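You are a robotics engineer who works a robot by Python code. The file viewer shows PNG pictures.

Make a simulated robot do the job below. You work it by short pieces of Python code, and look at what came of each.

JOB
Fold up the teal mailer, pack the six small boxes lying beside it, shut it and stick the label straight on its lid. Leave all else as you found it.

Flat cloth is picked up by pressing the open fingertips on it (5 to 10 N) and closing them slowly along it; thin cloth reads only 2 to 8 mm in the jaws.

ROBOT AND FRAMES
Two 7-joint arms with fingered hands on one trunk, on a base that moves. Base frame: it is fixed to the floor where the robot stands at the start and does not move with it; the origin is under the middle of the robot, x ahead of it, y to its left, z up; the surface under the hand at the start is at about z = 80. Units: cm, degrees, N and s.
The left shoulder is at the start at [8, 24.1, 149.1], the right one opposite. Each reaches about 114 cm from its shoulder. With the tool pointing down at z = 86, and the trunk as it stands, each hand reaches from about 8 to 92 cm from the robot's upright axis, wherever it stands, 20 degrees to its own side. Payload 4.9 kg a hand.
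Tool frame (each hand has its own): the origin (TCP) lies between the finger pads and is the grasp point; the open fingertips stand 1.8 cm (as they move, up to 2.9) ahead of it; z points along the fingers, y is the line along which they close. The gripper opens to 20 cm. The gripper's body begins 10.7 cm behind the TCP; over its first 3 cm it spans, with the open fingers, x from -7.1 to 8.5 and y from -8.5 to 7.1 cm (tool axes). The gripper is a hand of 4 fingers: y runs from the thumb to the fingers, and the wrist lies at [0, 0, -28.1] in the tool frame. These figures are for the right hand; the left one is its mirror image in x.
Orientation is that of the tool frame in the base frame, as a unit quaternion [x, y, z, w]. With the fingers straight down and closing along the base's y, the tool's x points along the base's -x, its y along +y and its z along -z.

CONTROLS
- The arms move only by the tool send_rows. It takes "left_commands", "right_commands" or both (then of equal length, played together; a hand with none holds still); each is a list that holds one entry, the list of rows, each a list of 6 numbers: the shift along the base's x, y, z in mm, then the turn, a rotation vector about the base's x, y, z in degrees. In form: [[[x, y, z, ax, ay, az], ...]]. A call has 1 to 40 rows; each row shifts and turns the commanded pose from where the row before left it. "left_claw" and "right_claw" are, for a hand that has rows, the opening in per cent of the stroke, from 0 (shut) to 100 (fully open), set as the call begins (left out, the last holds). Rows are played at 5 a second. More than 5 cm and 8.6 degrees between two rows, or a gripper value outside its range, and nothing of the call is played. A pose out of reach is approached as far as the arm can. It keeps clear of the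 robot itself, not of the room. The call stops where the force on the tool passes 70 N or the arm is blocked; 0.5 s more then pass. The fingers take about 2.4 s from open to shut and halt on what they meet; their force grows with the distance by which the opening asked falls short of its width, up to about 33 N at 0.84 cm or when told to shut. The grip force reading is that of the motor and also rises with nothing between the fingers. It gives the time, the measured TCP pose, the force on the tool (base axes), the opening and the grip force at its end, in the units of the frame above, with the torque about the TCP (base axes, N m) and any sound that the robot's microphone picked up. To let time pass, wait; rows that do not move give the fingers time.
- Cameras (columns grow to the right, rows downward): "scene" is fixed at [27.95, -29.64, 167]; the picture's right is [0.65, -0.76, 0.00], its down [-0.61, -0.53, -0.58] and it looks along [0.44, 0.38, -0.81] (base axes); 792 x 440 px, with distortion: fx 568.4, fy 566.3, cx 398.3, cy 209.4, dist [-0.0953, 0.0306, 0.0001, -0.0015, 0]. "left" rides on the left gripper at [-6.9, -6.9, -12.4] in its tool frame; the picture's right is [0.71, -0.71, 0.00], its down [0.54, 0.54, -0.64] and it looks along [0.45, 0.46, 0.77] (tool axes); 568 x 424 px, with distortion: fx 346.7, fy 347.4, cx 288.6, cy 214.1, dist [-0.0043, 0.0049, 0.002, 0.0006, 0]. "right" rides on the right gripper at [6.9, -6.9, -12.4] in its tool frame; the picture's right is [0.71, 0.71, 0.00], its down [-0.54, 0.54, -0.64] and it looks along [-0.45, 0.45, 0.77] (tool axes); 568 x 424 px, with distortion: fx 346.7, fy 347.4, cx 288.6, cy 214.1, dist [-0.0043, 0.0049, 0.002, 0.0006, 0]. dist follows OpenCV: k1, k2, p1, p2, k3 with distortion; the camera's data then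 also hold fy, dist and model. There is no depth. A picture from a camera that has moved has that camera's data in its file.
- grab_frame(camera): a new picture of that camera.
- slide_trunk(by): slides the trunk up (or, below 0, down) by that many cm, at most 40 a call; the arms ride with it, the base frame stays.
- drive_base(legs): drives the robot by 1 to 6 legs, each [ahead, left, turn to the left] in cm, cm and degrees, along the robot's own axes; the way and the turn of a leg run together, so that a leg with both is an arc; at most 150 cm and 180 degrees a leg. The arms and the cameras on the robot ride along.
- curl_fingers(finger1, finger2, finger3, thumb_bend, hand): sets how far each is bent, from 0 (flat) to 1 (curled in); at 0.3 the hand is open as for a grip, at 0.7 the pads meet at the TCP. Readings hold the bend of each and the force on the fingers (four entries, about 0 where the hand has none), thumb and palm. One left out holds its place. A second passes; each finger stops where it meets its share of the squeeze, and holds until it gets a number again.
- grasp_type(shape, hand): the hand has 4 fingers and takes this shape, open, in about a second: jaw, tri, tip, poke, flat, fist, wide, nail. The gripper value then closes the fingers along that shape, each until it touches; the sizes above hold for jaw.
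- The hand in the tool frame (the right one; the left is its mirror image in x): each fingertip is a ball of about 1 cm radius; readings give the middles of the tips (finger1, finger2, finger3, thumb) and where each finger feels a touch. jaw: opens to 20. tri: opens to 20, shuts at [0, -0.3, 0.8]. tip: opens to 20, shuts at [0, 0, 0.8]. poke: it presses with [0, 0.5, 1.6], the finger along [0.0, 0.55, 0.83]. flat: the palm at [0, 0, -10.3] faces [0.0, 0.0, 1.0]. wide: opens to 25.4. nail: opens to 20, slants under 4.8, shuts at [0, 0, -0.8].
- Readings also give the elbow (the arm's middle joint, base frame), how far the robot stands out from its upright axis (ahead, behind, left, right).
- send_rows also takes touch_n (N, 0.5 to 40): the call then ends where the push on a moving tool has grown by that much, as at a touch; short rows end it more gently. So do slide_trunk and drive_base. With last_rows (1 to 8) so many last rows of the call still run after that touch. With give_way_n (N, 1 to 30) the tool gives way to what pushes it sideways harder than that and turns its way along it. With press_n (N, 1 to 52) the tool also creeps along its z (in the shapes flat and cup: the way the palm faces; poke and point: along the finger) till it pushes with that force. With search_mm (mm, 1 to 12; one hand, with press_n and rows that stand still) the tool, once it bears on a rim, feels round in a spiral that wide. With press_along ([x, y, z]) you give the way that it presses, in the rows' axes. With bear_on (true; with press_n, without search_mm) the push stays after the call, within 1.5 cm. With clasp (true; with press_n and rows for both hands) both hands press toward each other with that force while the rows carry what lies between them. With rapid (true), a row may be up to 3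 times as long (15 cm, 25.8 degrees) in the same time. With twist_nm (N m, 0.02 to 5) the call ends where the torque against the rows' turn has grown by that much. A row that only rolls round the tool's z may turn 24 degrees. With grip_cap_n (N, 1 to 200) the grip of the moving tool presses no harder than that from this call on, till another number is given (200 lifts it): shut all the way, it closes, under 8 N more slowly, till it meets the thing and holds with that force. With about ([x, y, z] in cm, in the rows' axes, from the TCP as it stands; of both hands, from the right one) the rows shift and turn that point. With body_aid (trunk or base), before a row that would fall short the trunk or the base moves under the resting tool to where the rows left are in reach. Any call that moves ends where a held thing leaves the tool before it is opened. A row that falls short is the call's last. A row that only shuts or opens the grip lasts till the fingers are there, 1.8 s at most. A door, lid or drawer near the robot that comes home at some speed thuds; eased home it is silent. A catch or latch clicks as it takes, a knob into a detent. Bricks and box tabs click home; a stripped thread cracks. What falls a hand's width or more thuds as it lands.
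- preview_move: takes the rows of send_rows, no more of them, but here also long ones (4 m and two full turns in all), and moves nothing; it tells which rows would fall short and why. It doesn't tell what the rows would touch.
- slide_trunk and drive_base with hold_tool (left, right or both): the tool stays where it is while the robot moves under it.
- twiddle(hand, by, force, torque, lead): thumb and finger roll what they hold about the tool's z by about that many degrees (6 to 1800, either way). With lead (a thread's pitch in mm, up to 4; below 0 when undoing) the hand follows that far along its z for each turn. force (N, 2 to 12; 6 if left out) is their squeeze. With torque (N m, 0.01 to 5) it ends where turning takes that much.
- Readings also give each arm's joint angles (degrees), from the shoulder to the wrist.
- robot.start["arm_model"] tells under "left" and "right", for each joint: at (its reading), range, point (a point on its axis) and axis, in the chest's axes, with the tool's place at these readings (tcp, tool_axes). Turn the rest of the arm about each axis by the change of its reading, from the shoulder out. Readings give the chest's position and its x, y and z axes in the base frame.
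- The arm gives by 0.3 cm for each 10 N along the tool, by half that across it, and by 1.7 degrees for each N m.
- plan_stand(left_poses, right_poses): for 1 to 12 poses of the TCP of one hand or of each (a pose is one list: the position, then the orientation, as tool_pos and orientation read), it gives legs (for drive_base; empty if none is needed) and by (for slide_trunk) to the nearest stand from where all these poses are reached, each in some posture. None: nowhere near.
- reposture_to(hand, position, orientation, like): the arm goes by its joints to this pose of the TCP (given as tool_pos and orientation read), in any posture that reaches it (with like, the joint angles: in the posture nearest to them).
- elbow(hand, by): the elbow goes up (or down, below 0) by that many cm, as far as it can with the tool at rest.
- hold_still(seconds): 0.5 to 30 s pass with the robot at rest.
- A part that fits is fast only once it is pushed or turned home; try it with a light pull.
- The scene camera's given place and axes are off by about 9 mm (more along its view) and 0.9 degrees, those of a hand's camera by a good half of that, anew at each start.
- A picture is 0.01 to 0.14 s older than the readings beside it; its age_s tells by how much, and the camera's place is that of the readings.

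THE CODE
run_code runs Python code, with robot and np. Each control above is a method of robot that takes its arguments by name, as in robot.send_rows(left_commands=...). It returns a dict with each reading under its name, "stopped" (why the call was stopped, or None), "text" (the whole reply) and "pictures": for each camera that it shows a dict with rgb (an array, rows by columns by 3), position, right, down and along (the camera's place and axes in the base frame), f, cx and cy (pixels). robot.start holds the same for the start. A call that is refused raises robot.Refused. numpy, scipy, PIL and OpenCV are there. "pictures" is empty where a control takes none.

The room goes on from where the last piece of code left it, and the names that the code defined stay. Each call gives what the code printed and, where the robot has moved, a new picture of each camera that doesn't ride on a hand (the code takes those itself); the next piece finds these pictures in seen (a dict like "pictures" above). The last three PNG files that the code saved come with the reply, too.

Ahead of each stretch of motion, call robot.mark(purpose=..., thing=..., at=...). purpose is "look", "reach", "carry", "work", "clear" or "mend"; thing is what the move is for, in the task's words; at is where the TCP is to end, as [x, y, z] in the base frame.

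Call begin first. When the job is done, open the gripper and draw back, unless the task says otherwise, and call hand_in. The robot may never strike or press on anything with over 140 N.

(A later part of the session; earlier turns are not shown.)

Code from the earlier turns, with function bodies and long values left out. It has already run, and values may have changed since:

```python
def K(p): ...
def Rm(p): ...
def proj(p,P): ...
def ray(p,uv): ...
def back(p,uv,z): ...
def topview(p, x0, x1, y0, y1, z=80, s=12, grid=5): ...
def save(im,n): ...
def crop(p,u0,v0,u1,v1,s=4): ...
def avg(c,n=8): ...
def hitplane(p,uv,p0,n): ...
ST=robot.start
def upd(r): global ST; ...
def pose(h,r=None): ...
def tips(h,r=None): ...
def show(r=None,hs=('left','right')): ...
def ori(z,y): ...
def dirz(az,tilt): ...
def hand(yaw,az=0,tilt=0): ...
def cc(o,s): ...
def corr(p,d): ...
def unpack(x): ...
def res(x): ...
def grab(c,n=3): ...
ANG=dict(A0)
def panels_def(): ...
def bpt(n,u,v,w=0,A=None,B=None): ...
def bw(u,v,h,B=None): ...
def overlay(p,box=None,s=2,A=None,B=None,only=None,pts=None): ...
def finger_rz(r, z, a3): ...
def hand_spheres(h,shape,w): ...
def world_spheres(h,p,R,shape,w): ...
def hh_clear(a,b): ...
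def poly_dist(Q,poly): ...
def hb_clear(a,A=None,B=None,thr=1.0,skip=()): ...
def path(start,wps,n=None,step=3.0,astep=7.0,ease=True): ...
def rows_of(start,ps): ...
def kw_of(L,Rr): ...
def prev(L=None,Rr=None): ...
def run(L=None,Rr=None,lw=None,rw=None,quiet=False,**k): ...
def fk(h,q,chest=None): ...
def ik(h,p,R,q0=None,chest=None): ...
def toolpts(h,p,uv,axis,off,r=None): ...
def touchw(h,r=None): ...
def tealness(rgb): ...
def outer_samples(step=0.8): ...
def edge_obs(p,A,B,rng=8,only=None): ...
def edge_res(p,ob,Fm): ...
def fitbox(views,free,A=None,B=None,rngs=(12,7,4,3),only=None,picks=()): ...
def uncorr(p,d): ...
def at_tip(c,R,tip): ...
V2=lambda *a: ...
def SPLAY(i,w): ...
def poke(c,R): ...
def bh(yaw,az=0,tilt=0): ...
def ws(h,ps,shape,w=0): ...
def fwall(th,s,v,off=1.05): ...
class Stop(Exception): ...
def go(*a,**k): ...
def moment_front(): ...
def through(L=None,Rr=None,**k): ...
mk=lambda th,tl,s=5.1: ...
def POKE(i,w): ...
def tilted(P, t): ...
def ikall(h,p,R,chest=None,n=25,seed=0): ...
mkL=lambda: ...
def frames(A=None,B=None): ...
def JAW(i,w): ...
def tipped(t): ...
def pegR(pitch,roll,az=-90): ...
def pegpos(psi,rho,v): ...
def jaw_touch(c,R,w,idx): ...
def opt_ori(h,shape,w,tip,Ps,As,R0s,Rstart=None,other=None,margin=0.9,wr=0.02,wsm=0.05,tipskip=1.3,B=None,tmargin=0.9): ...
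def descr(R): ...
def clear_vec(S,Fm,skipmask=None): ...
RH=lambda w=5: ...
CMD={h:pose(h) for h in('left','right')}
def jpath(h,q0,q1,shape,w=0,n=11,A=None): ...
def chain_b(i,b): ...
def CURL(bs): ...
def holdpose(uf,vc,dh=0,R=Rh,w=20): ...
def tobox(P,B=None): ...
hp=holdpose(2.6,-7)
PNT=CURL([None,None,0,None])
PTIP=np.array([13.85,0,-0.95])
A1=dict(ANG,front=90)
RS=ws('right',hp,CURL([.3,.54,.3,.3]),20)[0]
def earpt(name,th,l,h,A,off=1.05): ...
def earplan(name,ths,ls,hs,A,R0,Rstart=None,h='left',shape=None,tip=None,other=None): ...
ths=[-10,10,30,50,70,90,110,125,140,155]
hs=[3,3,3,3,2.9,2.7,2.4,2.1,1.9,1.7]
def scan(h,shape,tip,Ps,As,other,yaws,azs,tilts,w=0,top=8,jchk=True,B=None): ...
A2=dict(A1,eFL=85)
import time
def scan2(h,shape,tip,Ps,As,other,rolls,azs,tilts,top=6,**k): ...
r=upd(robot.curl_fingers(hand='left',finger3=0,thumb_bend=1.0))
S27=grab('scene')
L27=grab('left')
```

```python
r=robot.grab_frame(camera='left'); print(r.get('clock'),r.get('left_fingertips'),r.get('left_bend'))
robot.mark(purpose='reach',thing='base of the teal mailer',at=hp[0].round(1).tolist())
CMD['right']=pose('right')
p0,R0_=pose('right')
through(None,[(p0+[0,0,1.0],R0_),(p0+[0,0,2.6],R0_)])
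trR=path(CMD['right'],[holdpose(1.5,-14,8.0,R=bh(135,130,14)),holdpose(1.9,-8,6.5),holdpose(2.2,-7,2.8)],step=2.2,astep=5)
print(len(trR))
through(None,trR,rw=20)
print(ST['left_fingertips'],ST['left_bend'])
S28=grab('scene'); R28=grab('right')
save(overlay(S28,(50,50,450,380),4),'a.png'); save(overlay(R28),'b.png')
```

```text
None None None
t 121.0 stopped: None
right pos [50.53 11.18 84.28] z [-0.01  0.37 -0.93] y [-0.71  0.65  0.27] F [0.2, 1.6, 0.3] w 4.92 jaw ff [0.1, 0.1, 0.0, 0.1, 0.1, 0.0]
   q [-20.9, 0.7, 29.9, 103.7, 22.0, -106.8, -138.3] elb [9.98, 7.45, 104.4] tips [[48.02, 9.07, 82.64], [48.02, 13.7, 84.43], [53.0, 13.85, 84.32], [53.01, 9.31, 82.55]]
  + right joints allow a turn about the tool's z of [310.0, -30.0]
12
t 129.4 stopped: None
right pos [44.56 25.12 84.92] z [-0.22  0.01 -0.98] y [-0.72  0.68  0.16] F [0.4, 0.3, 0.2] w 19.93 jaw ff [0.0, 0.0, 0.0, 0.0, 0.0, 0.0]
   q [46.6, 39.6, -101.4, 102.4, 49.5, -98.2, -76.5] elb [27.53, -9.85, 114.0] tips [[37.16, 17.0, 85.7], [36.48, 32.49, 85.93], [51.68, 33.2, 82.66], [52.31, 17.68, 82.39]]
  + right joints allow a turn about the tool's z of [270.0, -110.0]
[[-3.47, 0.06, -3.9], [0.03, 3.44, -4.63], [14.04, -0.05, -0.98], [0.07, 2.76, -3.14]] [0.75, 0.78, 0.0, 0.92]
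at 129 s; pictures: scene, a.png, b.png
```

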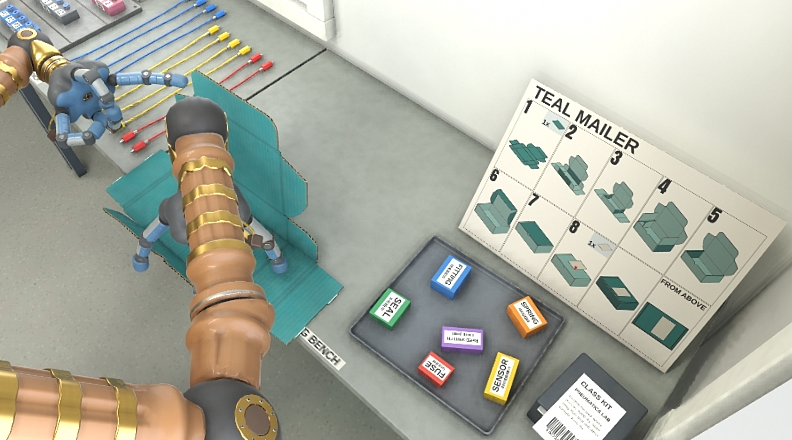

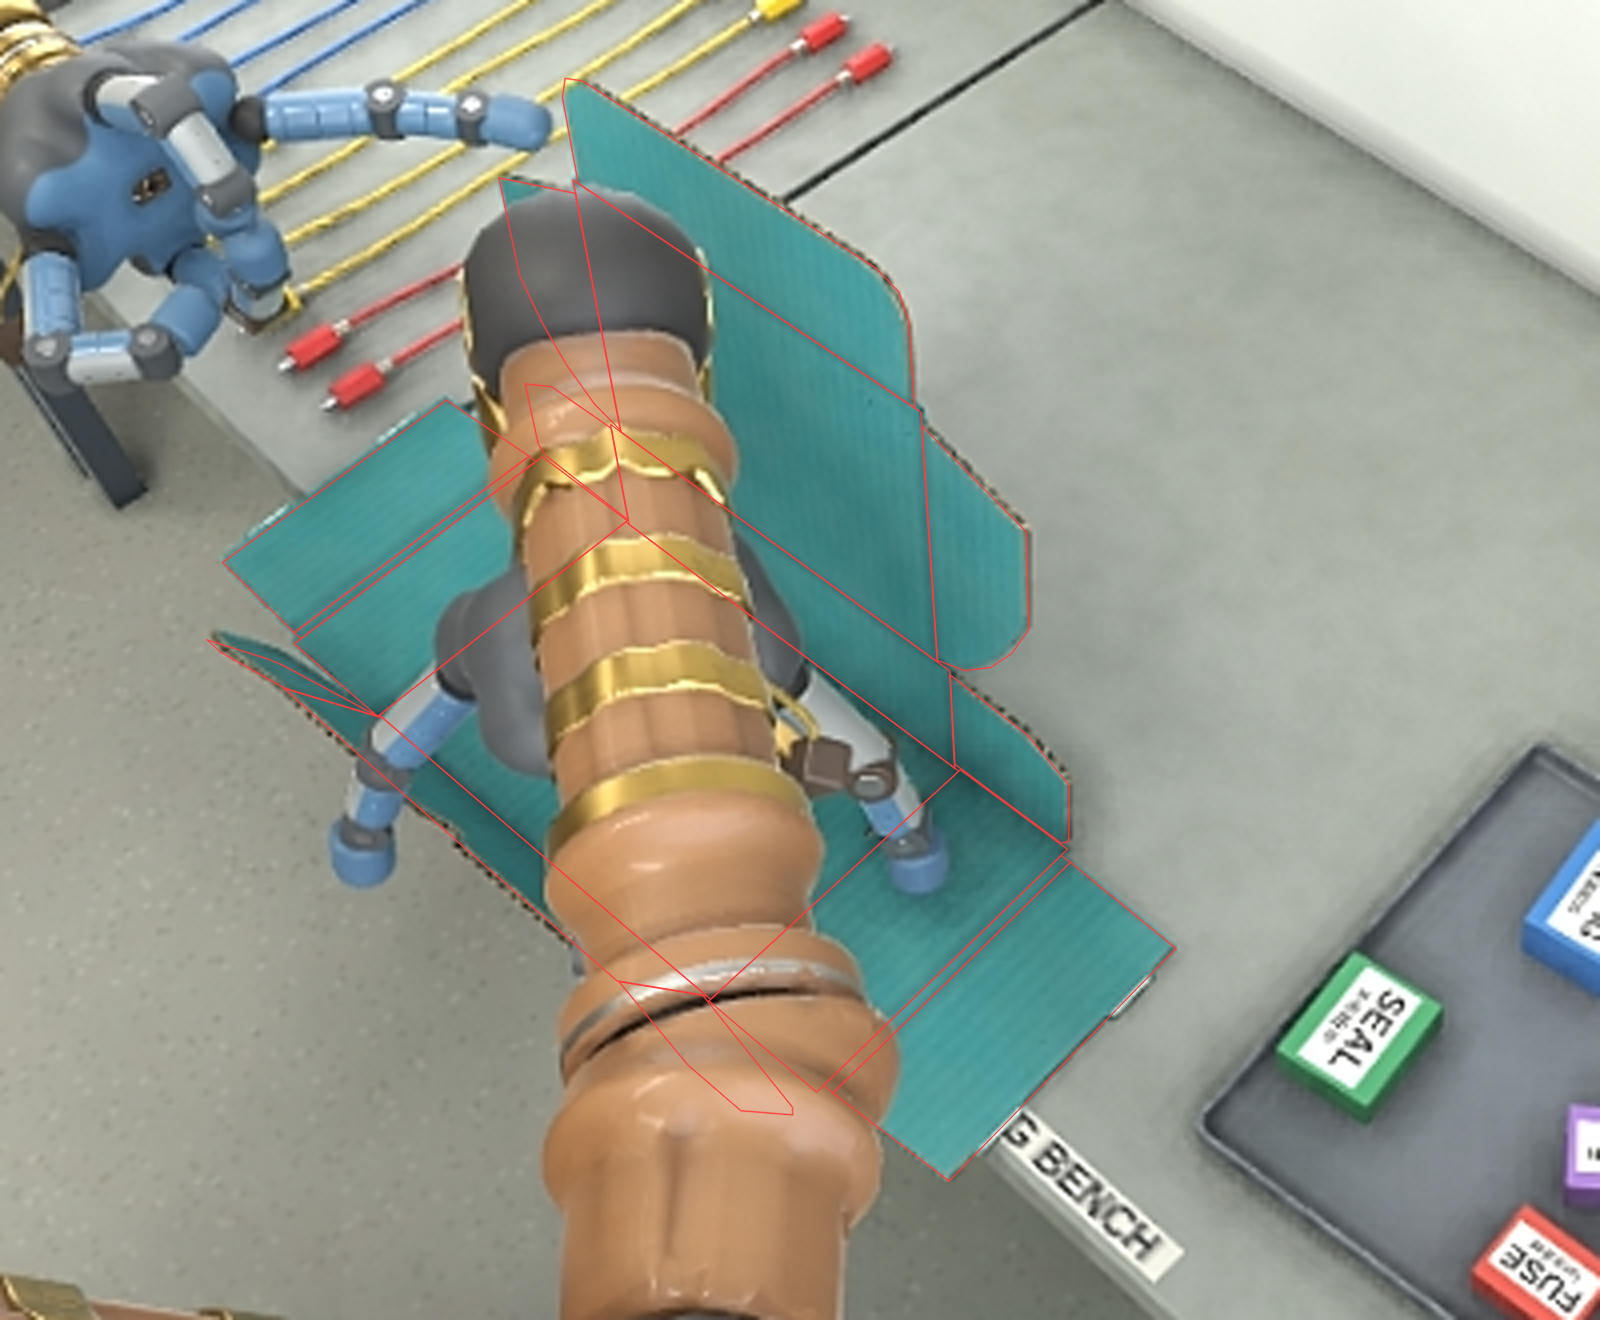

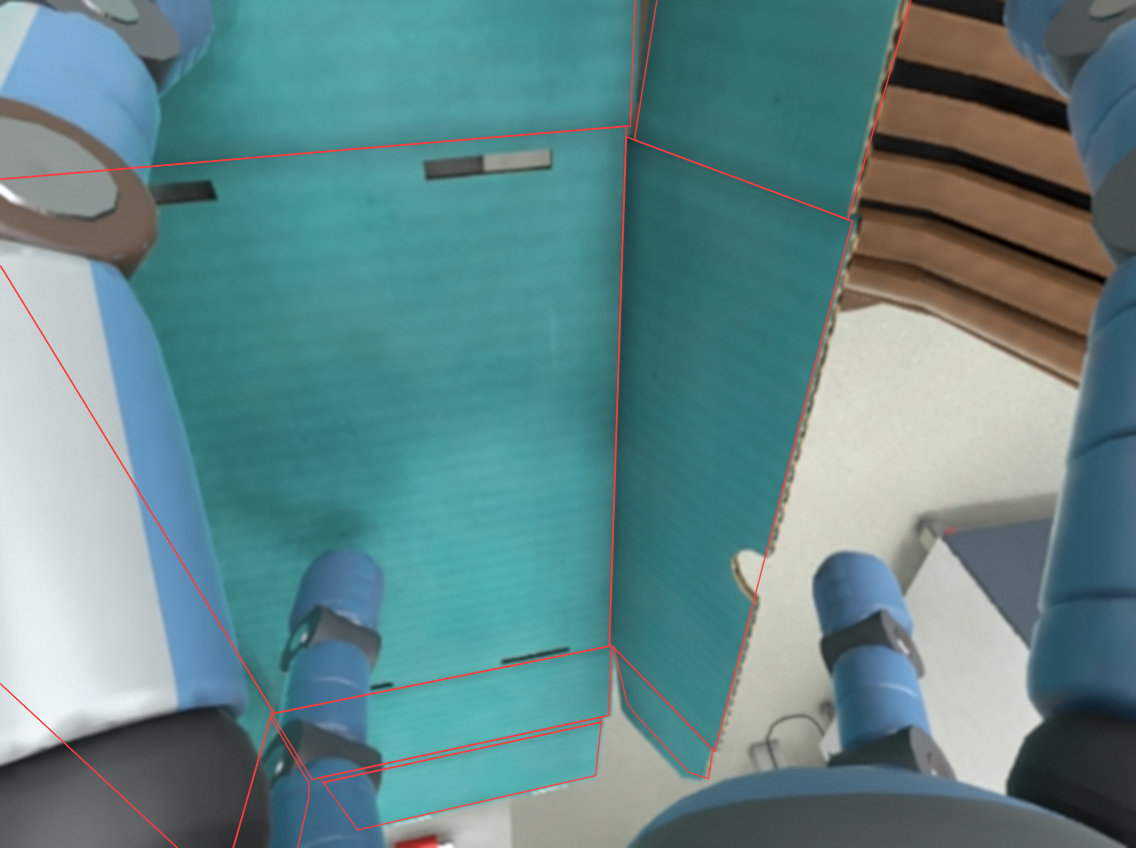

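```python
CMD['right']=pose('right')
robot.mark(purpose='work',thing='base and front wall of the teal mailer',at=hp[0].round(1).tolist())
go(None,path(CMD['right'],[holdpose(2.6,-7,0.15)],n=3),quiet=True)
go(None,[CMD['right']]*5,press_n=28,press_along=[0,0,-1])
print(tobox(tips('right')).round(2))
r=upd(robot.curl_fingers(hand='right',finger2=0.53)); show(r,['right']); print(tobox(tips('right')).round(2), r['right_bend'])
S29=grab('scene'); R29=grab('right')
save(overlay(S29,(50,50,450,380),3,A=A1),'a.png'); save(overlay(R29,A=A1),'b.png')
```

```text
right err [ 0.08 -0.13 -0.45] [ 0.25 -3.34 -0.25]
t 132.0 stopped: None
right pos [45.35 24.88 83.28] z [-0.15 -0.01 -0.99] y [-0.73  0.67  0.11] F [-7.6, -3.1, 25.2] w 19.95 jaw ff [0.0, 0.1, 13.0, 0.1, 11.8, 0.0]
   q [47.0, 39.3, -103.6, 101.6, 45.4, -94.9, -76.5] elb [27.03, -9.86, 113.76] tips [[37.93, 16.74, 83.65], [37.2, 32.24, 83.68], [52.34, 32.93, 81.23], [53.27, 17.45, 81.35]]
  + left_mean force [0.2, -0.11, -0.19]
  + right_mean force [-4.15, -2.24, 17.89]
  + right_touch [None, None, [-11.74, -0.45, 1.7], [-0.58, -11.8, 1.62]]
  + right joints allow a turn about the tool's z of [280.0, -110.0]
[[-12.58 -14.9    3.6 ]
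 [-12.55   0.61   3.63]
 [  2.6    0.56   1.18]
 [  2.78 -14.95   1.3 ]]
t 133.1 stopped: None
right pos [45.33 24.91 83.25] z [-0.15 -0.01 -0.99] y [-0.73  0.68  0.11] F [-7.7, -1.7, 23.2] w 13.97 fingers ff [0.0, 0.8, 11.3, 0.0, 11.4, 0.0]
   q [46.8, 39.4, -103.5, 101.4, 45.4, -95.1, -76.4] elb [26.69, -9.84, 114.16] tips [[37.91, 16.78, 83.65], [40.47, 29.27, 82.54], [52.57, 33.03, 81.27], [53.13, 17.55, 81.21]]
  + left_mean force [-0.29, -0.12, -0.15]
  + right_mean force [-7.89, -2.15, 24.0]
  + right_touch [None, [-0.7, 7.08, -2.63], [-11.77, -0.45, 1.61], [-0.49, -11.78, 1.64]]
[[-12.6  -14.86   3.6 ]
 [ -9.43  -2.51   2.49]
 [  2.85   0.65   1.22]
 [  2.64 -14.84   1.16]] [0.3, 0.47, 0.3, 0.3]
at 133 s; pictures: scene, a.png, b.png
```

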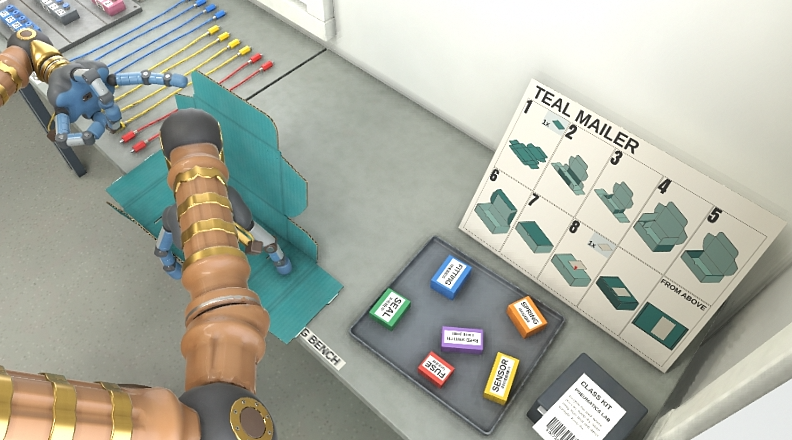

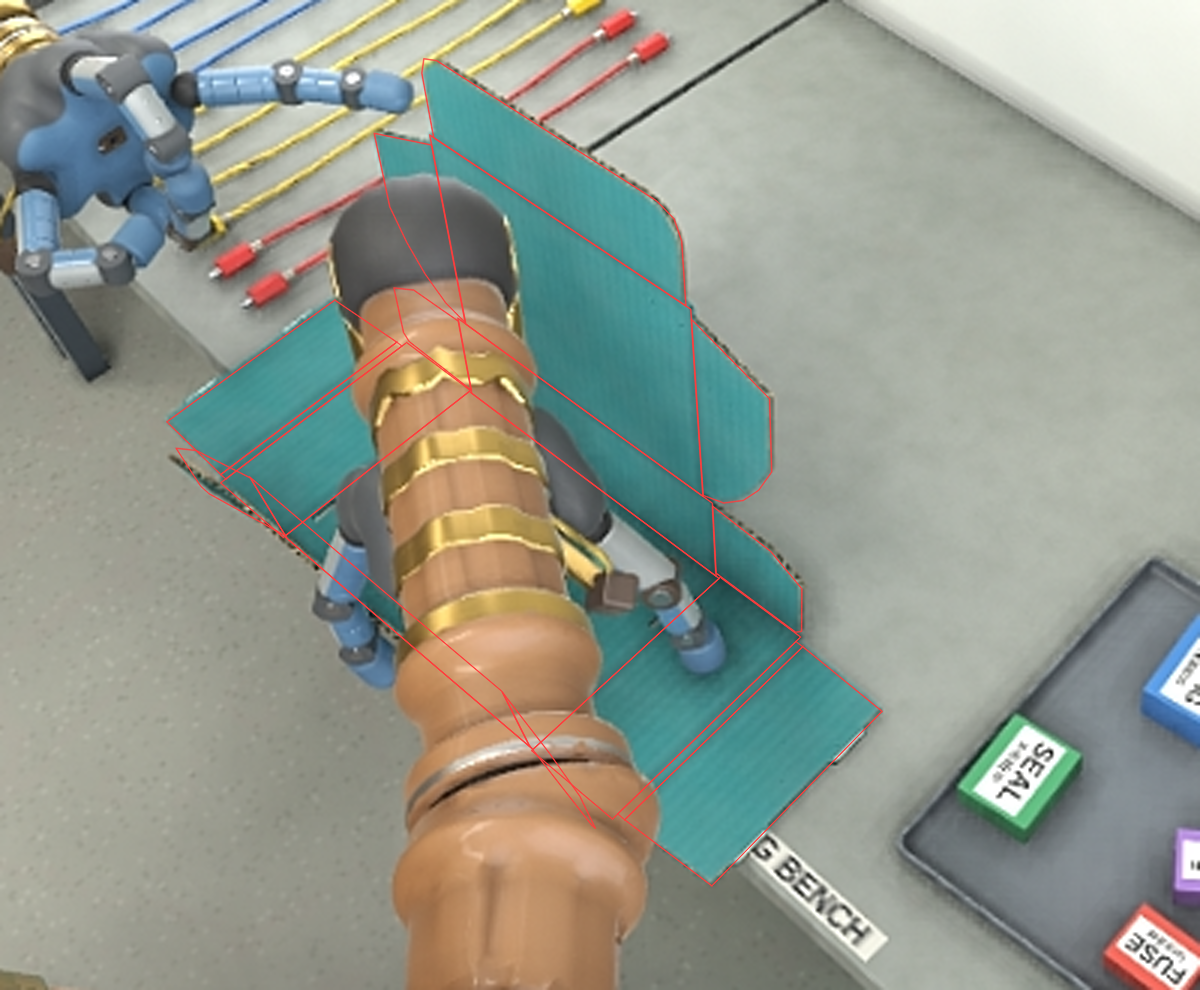

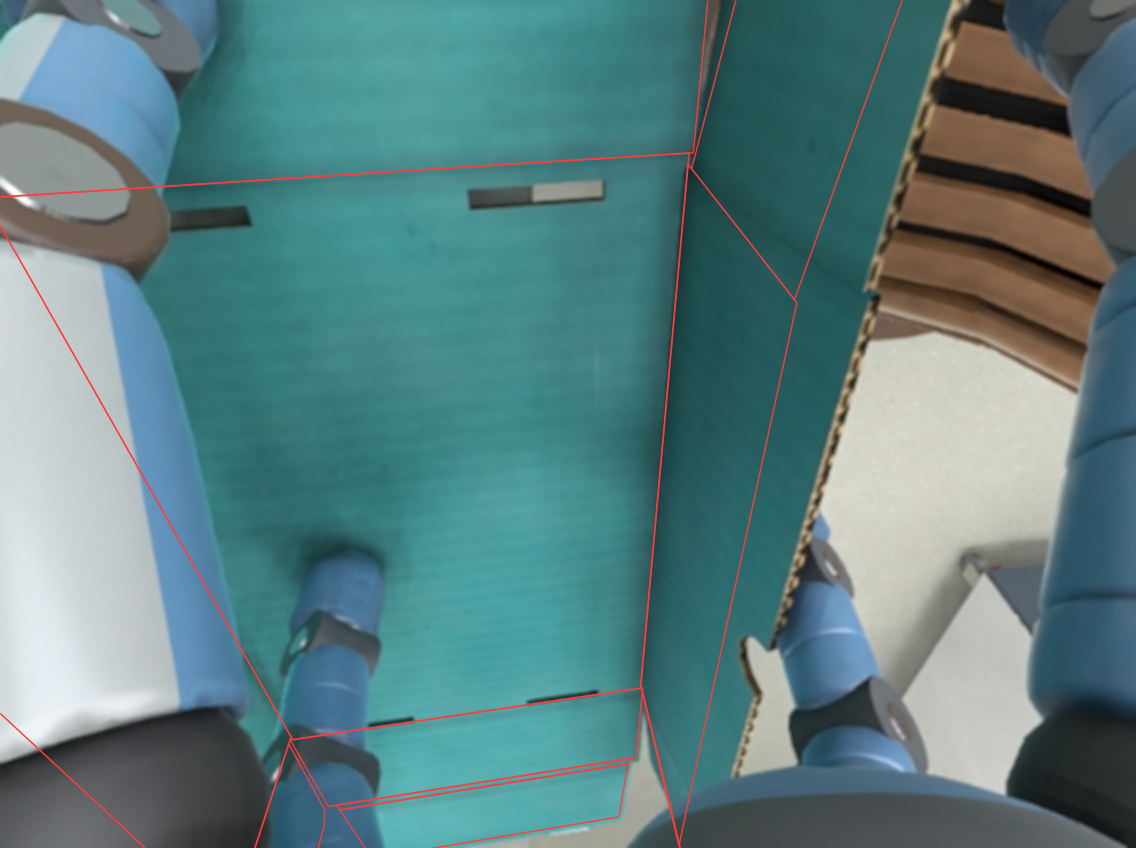

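```python
S30=grab('scene'); R30=grab('right'); L30=grab('left')
A_,B_=fitbox([S30,R30,L30],['x','y','yaw','front','back','eFL','eFR','eBL'],A=dict(ANG,front=82),rngs=(22,14,8,4,3))
save(overlay(S30,(50,50,450,380),3,A=A_,B=B_),'a.png'); save(overlay(R30,A=A_,B=B_),'b.png'); save(overlay(L30,A=A_,B=B_),'c.png')
```

```text
{'x': (49.78, 0.03), 'y': (32.33, 0.03), 'yaw': (2.81, 0.07), 'front': (77.55, 0.37), 'back': (81.31, 0.09), 'eFL': (5.06, 1.07), 'eFR': (-6.36, 1.12), 'eBL': (1.73, 0.47)} [146, 32, 65] med 0.42
at 133 s; pictures: a.png, b.png, c.png
```

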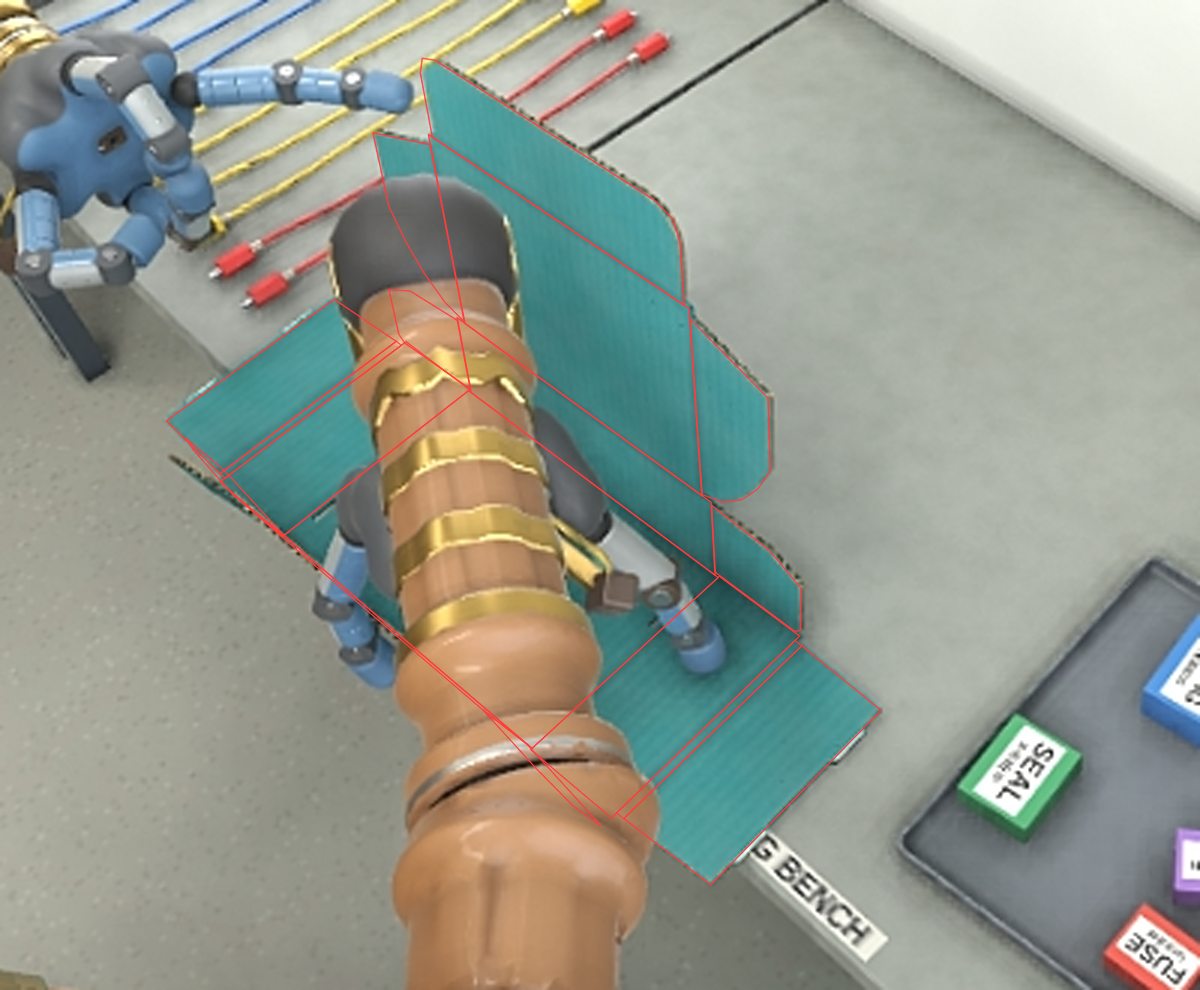

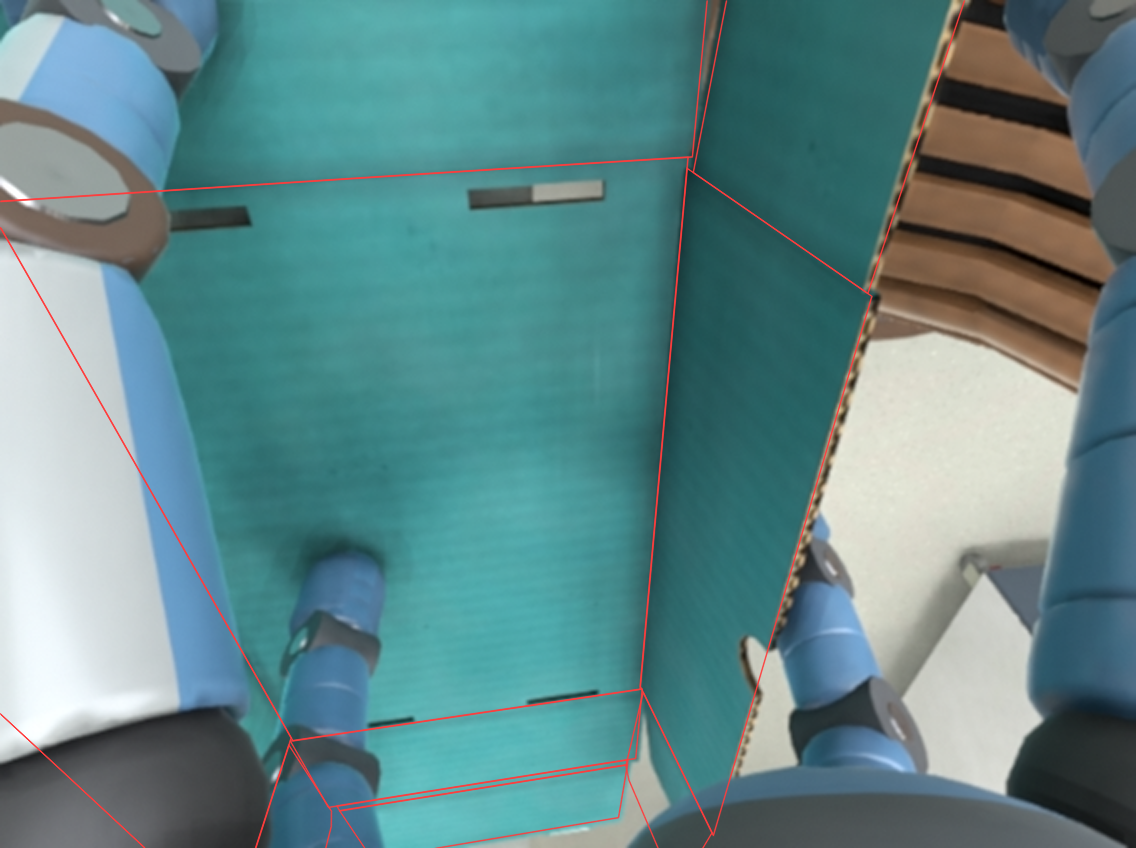

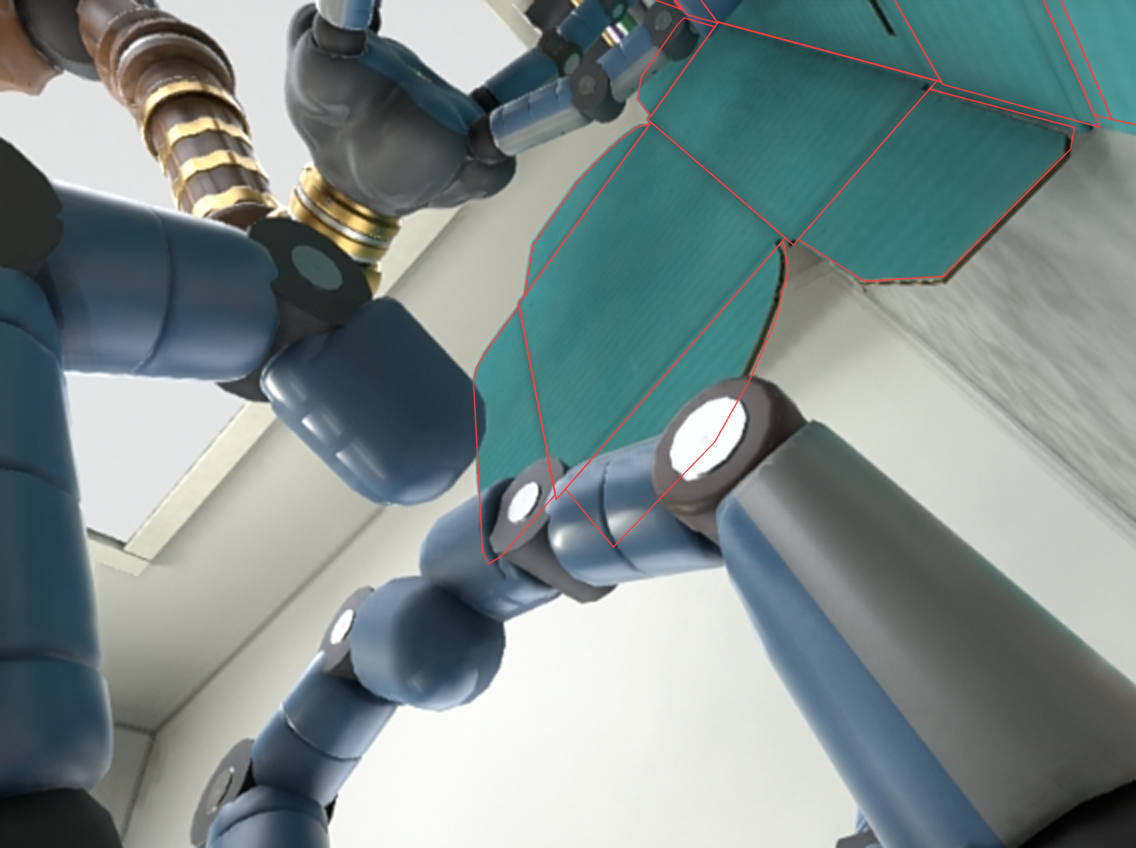

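```python
def PNT(i,w):
    if i==3: return V2((5.2,-11.3),(3.2,-4.7),(-0.4,-3.0),(-2.76,-3.14))
    if i==2: return V2((5.2,-11.3),(9.95,-6.1),(12.55,-3.1),(14.04,-0.98))
    return POKE(i,0)
PTIP=np.array([14.04,0,-0.98])
ANG.update(front=88,eFL=-8,eFR=-8,eBL=0); A1=dict(ANG); A2=dict(A1,eFL=85)
RS=ws('right',pose('right'),CURL([.3,.53,.3,.3]),20)[0]
def earplan(name,ths,ls,hs,A,R0s,Rstart=None,h='left',shape=None,tip=None,other=None,margin=0.7):
    Ps=[earpt(name,t,l,hh,A) for t,l,hh in zip(ths,ls,hs)]; As=[dict(A,**{name:t}) for t in ths]
    ps=opt_ori(h,shape or PNT,0,PTIP if tip is None else tip,Ps,As,R0s,Rstart,other=RS if other is None else other,margin=margin,wr=0.03,wsm=0.12,tipskip=3.0)
    return Ps,As,ps
def report(h,name,ths,Ps,As,ps,shape,other,q=None):
    for t,P,A_,s in zip(ths,Ps,As,ps):
        q,e=ik(h,s[0],s[1],q); S=ws(h,s,shape)
        print(name,t,tobox(P).round(1),descr(s[1]),q.round(0),round(e,2),hb_clear(S,A_,thr=0.5),hh_clear(S,(other,['']*len(other)))[:2])
ths=[-8,10,30,50,70,90,110,125,140,155]; hs=[3,3,3,3,2.9,2.7,2.4,2.1,1.9,1.7]
lsF=[5.6,5.5,5.4,5.3,5.3,5.3,5.3,5.3,5.3,5.3]
PF=earplan('eFL',ths,lsF,hs,A1,[bh(-8,-83,78)]*10); report('left','eFL',ths,*PF,PNT,RS)
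thsB=[0,15,32,50,70,90,110,125,140,155]; lsB=[6.0,5.9,5.7,5.5,5.4,5.3,5.3,5.3,5.3,5.3]
R0s=[bh(a+r,a,t) for a,r,t in zip(np.linspace(-90,-97,10),np.linspace(85,62,10),np.linspace(88,80,10))]
PB=earplan('eBL',thsB,lsB,hs,A2,R0s); report('left','eBL',thsB,*PB,PNT,RS)
```

```text
eFL -8 [-9.3 16.6  3. ] yaw -5 az -81 tilt 78 [  30.  -18.   -0.  109.   78. -110.  -18.] 0.0 {'eFL:f3.1': 0.12, 'eFL:f3.2': -0.08} (np.float64(15.3), 'f2.1')
eFL 10 [-7.6 16.8  3. ] yaw -5 az -81 tilt 78 [  30.  -16.   -1.  107.   78. -110.  -17.] 0.0 {'eFL:f3.2': -0.08} (np.float64(15.2), 'f2.1')
eFL 30 [-5.7 16.5  3. ] yaw -5 az -81 tilt 78 [  29.  -14.   -2.  105.   78. -108.  -16.] 0.0 {'eFL:f3.2': -0.08} (np.float64(14.66), 'f2.1')
eFL 50 [-4.1 15.5  3. ] yaw -5 az -81 tilt 78 [  28.  -12.   -3.  104.   78. -106.  -15.] 0.0 {'eFL:f3.2': -0.08} (np.float64(13.71), 'f4.2')
eFL 70 [-2.9 14.   2.9] yaw -5 az -82 tilt 78 [  27.  -11.   -5.  103.   78. -104.  -15.] 0.0 {'eFL:f3.2': -0.08} (np.float64(12.11), 'f4.1')
eFL 90 [-2.2 12.3  2.7] yaw -5 az -82 tilt 78 [  27.  -11.   -7.  102.   77. -102.  -14.] 0.0 {'eFL:f3.2': -0.08} (np.float64(10.3), 'f4.1')
eFL 110 [-2.1 10.4  2.4] yaw -5 az -82 tilt 79 [  26.  -11.   -8.  102.   77. -100.  -14.] 0.0 {'eFL:f3.2': -0.08} (np.float64(8.48), 'f4.1')
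eFL 125 [-2.5  9.1  2.1] yaw -5 az -83 tilt 79 [ 25. -11.  -9. 102.  77. -99. -14.] 0.0 {'eFL:f3.2': -0.08} (np.float64(7.27), 'f4.1')
eFL 140 [-3.2  7.9  1.9] yaw -6 az -84 tilt 79 [ 25. -12. -10. 102.  77. -98. -13.] 0.0 {'eFL:f3.2': -0.08} (np.float64(6.21), 'f4.2')
eFL 155 [-4.3  6.9  1.7] yaw -6 az -85 tilt 79 [ 24. -13. -10. 102.  77. -98. -13.] 0.0 {'base:f3.2': 0.47, 'eFL:f3.1': 0.3, 'eFL:f3.2': -0.08} (np.float64(5.35), 'f2.1')
eBL 0 [ 8.9 17.3  3. ] yaw -12 az -90 tilt 86 [  19.   11.    4.   74.   83. -112.  -19.] 0.0 {'eBL:f3.1': -0.09, 'eBL:f3.2': -0.32} (np.float64(15.31), 'f3.2')
eBL 15 [ 7.3 17.2  3. ] yaw -13 az -90 tilt 85 [  19.    9.    4.   77.   83. -112.  -19.] 0.0 {'eBL:f3.1': 0.22, 'eBL:f3.2': -0.08} (np.float64(14.83), 'f3.2')
eBL 32 [ 5.7 16.6  3. ] yaw -14 az -90 tilt 85 [  19.    6.    4.   81.   83. -112.  -19.] 0.0 {'eBL:f3.2': -0.08} (np.float64(13.94), 'f3.2')
eBL 50 [ 4.3 15.6  3. ] yaw -15 az -90 tilt 85 [  19.    4.    4.   84.   83. -112.  -20.] 0.0 {'eBL:f3.2': -0.08} (np.float64(12.74), 'f3.2')
eBL 70 [ 3.1 14.1  2.9] yaw -17 az -91 tilt 84 [  18.    2.    3.   86.   83. -111.  -20.] 0.0 {'eBL:f3.2': -0.08} (np.float64(11.21), 'f3.2')
eBL 90 [ 2.4 12.3  2.7] yaw -18 az -91 tilt 84 [  17.   -0.    2.   88.   83. -109.  -21.] 0.0 {'eBL:f3.2': -0.08} (np.float64(9.47), 'f3.2')
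eBL 110 [ 2.4 10.4  2.4] yaw -20 az -91 tilt 84 [  16.   -1.    1.   89.   83. -107.  -23.] 0.0 {'eBL:f3.2': -0.08} (np.float64(7.65), 'f3.2')
eBL 125 [2.7 9.1 2.1] yaw -21 az -92 tilt 83 [  15.   -1.   -0.   88.   82. -106.  -24.] 0.0 {'eBL:f3.2': -0.08} (np.float64(6.32), 'f3.2')
eBL 140 [3.4 7.9 1.9] yaw -22 az -92 tilt 83 [  14.   -0.   -1.   88.   82. -104.  -25.] 0.0 {'eBL:f3.2': -0.08} (np.float64(5.13), 'f3.2')
eBL 155 [4.4 6.9 1.7] yaw -23 az -92 tilt 83 [  13.    1.   -2.   86.   82. -103.  -26.] 0.0 {'base:f3.2': 0.47, 'eBL:f3.2': -0.08} (np.float64(4.32), 'f3.2')
at 133 s; pictures: none, as the robot has not moved
```

```python
def tipwp(u,v,h,R,tip=None): return at_tip(bw(u,v,h),R,PTIP if tip is None else tip)
def chk(h,ps,shape,A=None,other=None,thr=0.8,w=0,every=1):
    for k,s in enumerate(ps):
        if k%every: continue
        S=ws(h,s,shape,w[k] if hasattr(w,'__len__') else w); c=hb_clear(S,A[k] if isinstance(A,list) else A,thr=thr); o=hh_clear(S,(other,['']*len(other)))[0] if other is not None else 99
        if c or o<2: print(k,s[0].round(1),c,o)
CMD['left']=pose('left')
R1_=PF[2][0][1]
trL=path(CMD['left'],[tipwp(-10.6,20.5,6.0,R1_),tipwp(-10.6,17.2,3.2,R1_)],step=2.8,astep=7.5)
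chk('left',trL,PNT,A1,RS); print(len(trL),[tobox(p+R.apply(PTIP)).round(1).tolist() for p,R in trL[::2]])
arcL=PF[2][:9]
r=prev(trL+arcL)
if 'every row is in reach' in r['text']:
    robot.mark(purpose='reach',thing='front left ear of the teal mailer',at=trL[-1][0].round(1).tolist())
    go(trL,quiet=True); print(ST['clock'],ST['right_bend'],ST['right_finger forces'],ST['right_wrist_force'],pose('left')[0]-CMD['left'][0])
    S31=grab('scene'); R31=grab('right'); L31=grab('left')
    A_,B_=fitbox([S31,R31,L31],['x','y','yaw','front','back','eFL','eFR','eBL'],A=dict(ANG,front=86),rngs=(18,12,8,4,3))
    save(overlay(S31,(50,50,450,380),3,A=A_,B=B_),'a.png'); save(overlay(R31,A=A_,B=B_),'b.png'); save(overlay(L31,A=A_,B=B_),'c.png')
```

```text
15 [[14.1, 23.6, 13.2], [9.3, 24.2, 12.5], [4.6, 24.3, 11.2], [-0.0, 23.9, 9.6], [-4.4, 23.0, 8.0], [-8.2, 21.7, 6.6], [-10.6, 19.7, 5.5], [-10.6, 17.2, 3.2]]
every row is in reach
left fingertips at the last pose, as now bent (base frame): [[42.6, 39.3, 99.2], [46.5, 40.9, 96.8], [46.1, 40.1, 82.0], [45.9, 39.4, 96.3]]
141.9 [0.3, 0.5, 0.3, 0.31] [0.0, 0.6, 12.8, 0.1, 9.7, 0.0] [-5.9, -3.3, 23.3] [ 0.09  0.07 -0.02]
{'x': (49.79, 0.03), 'y': (32.3, 0.03), 'yaw': (2.85, 0.08), 'front': (78.46, 0.35), 'back': (81.22, 0.1), 'eFL': (4.13, 0.99), 'eFR': (-6.73, 0.51), 'eBL': (0.75, 1.59)} [133, 29, 81] med 0.34
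at 142 s; pictures: scene, a.png, b.png, c.png
```

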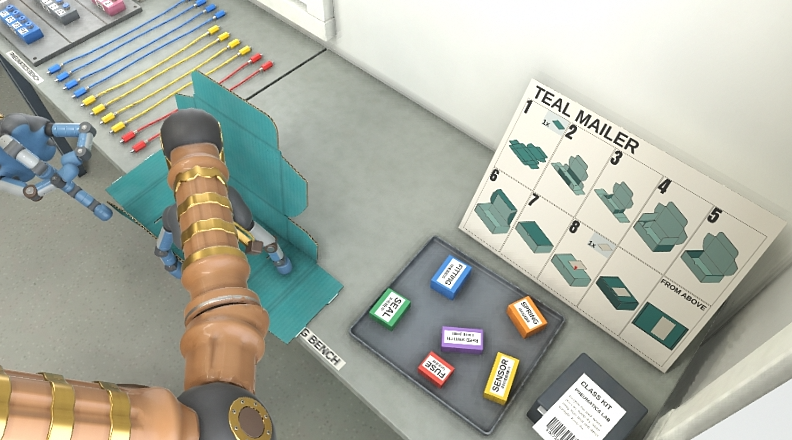

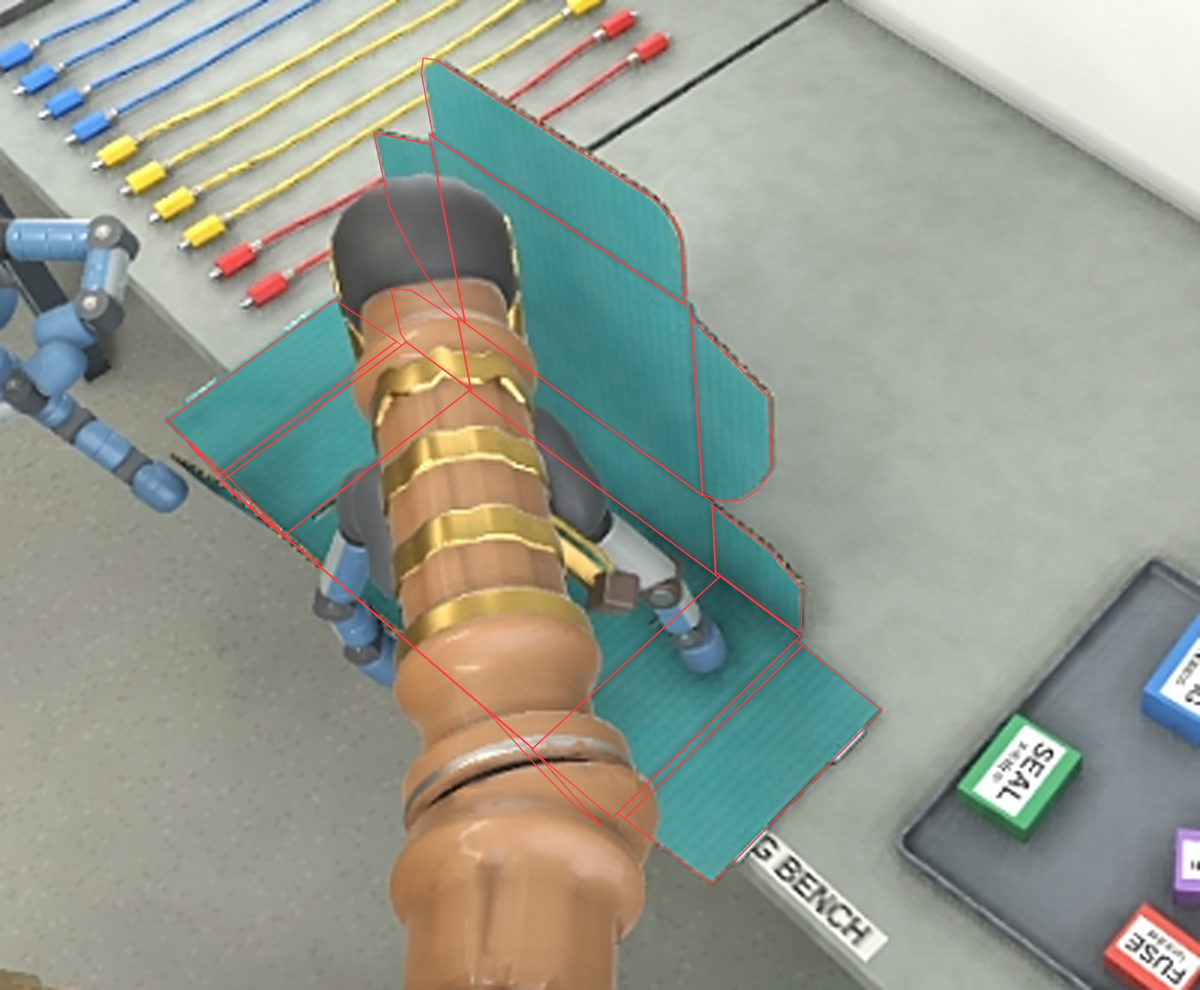

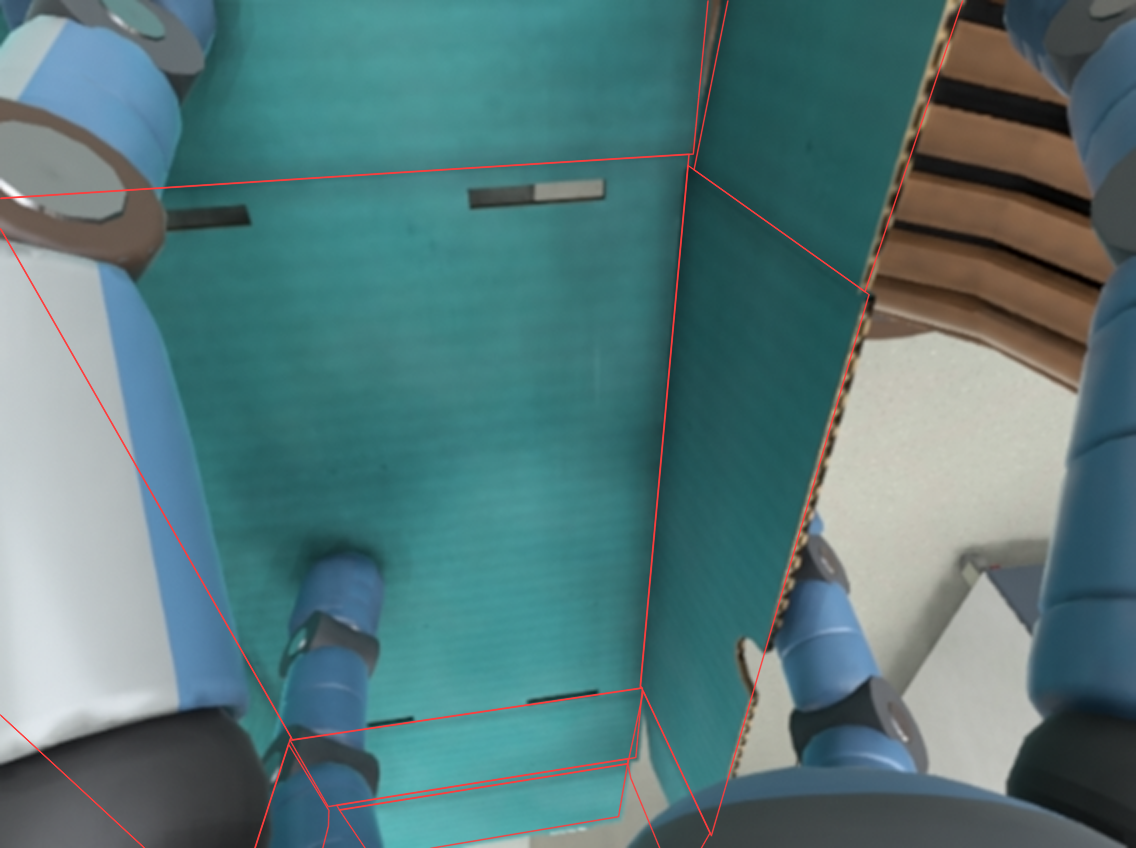

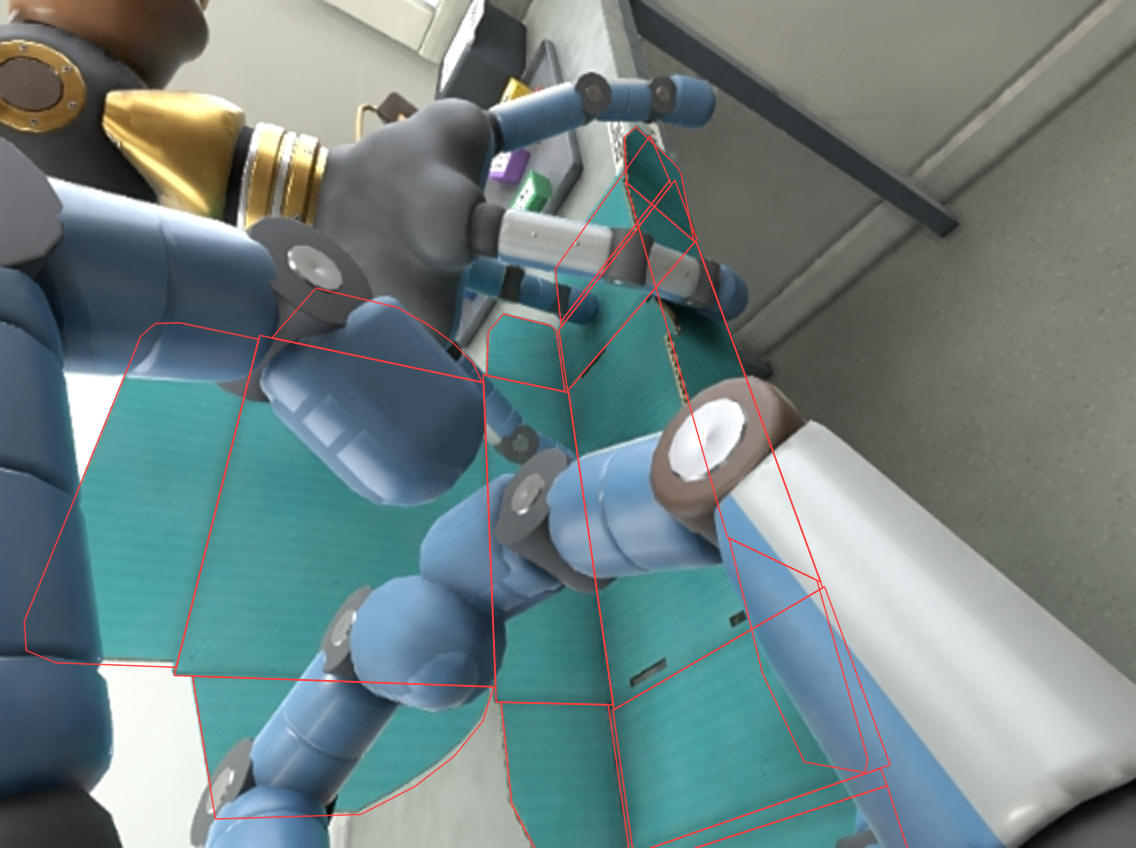

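```python
print(ST['right_fingertips'],tobox(tips('right')).round(2),ST['right_touch'])
robot.mark(purpose='work',thing='front wall of the teal mailer',at=pose('right')[0].round(1).tolist())
r=upd(robot.curl_fingers(hand='right',finger2=0.565)); print(r['right_fingertips'],tobox(tips('right')).round(2),r['right_bend'],r['right_finger forces'],r['right_touch'],r['right_wrist_force'])
S32=grab('scene'); R32=grab('right'); L32=grab('left')
A_,B_=fitbox([S32,R32,L32],['x','y','yaw','front','back','eFR'],A=dict(ANG,front=86),rngs=(18,12,8,4,3))
save(overlay(R32,A=A_,B=B_),'b.png')
```

```text
[[10.99, -0.04, 0.79], [-0.03, 5.9, 1.18], [-11.03, -0.01, 0.8], [0.03, -11.05, 0.93]] [[-12.56 -14.73   3.58]
 [ -9.01  -2.75   2.62]
 [  2.88   0.79   1.16]
 [  2.77 -14.84   1.06]] [None, [-0.7, 6.92, -2.68], [-11.84, -0.46, 1.5], [-0.5, -11.77, 1.61]]
[[10.99, -0.04, 0.79], [0.05, 4.77, 1.02], [-11.03, -0.01, 0.8], [0.03, -11.05, 0.93]] [[-12.6  -14.68   3.59]
 [ -8.3   -3.57   2.68]
 [  2.84   0.83   1.15]
 [  2.72 -14.8    1.03]] [0.3, 0.54, 0.3, 0.31] [0.1, 2.5, 12.2, 0.1, 9.4, 0.0] [None, [-0.44, 4.2, 0.81], [-11.82, -0.53, 1.49], [-0.48, -11.83, 1.47]] [-7.0, -1.3, 22.0]
{'x': (49.84, 0.02), 'y': (32.27, 0.03), 'yaw': (2.74, 0.06), 'front': (87.82, 0.24), 'back': (81.34, 0.1), 'eFR': (-5.1, 0.75)} [126, 41, 81] med 0.4
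at 143 s; pictures: scene, b.png
```

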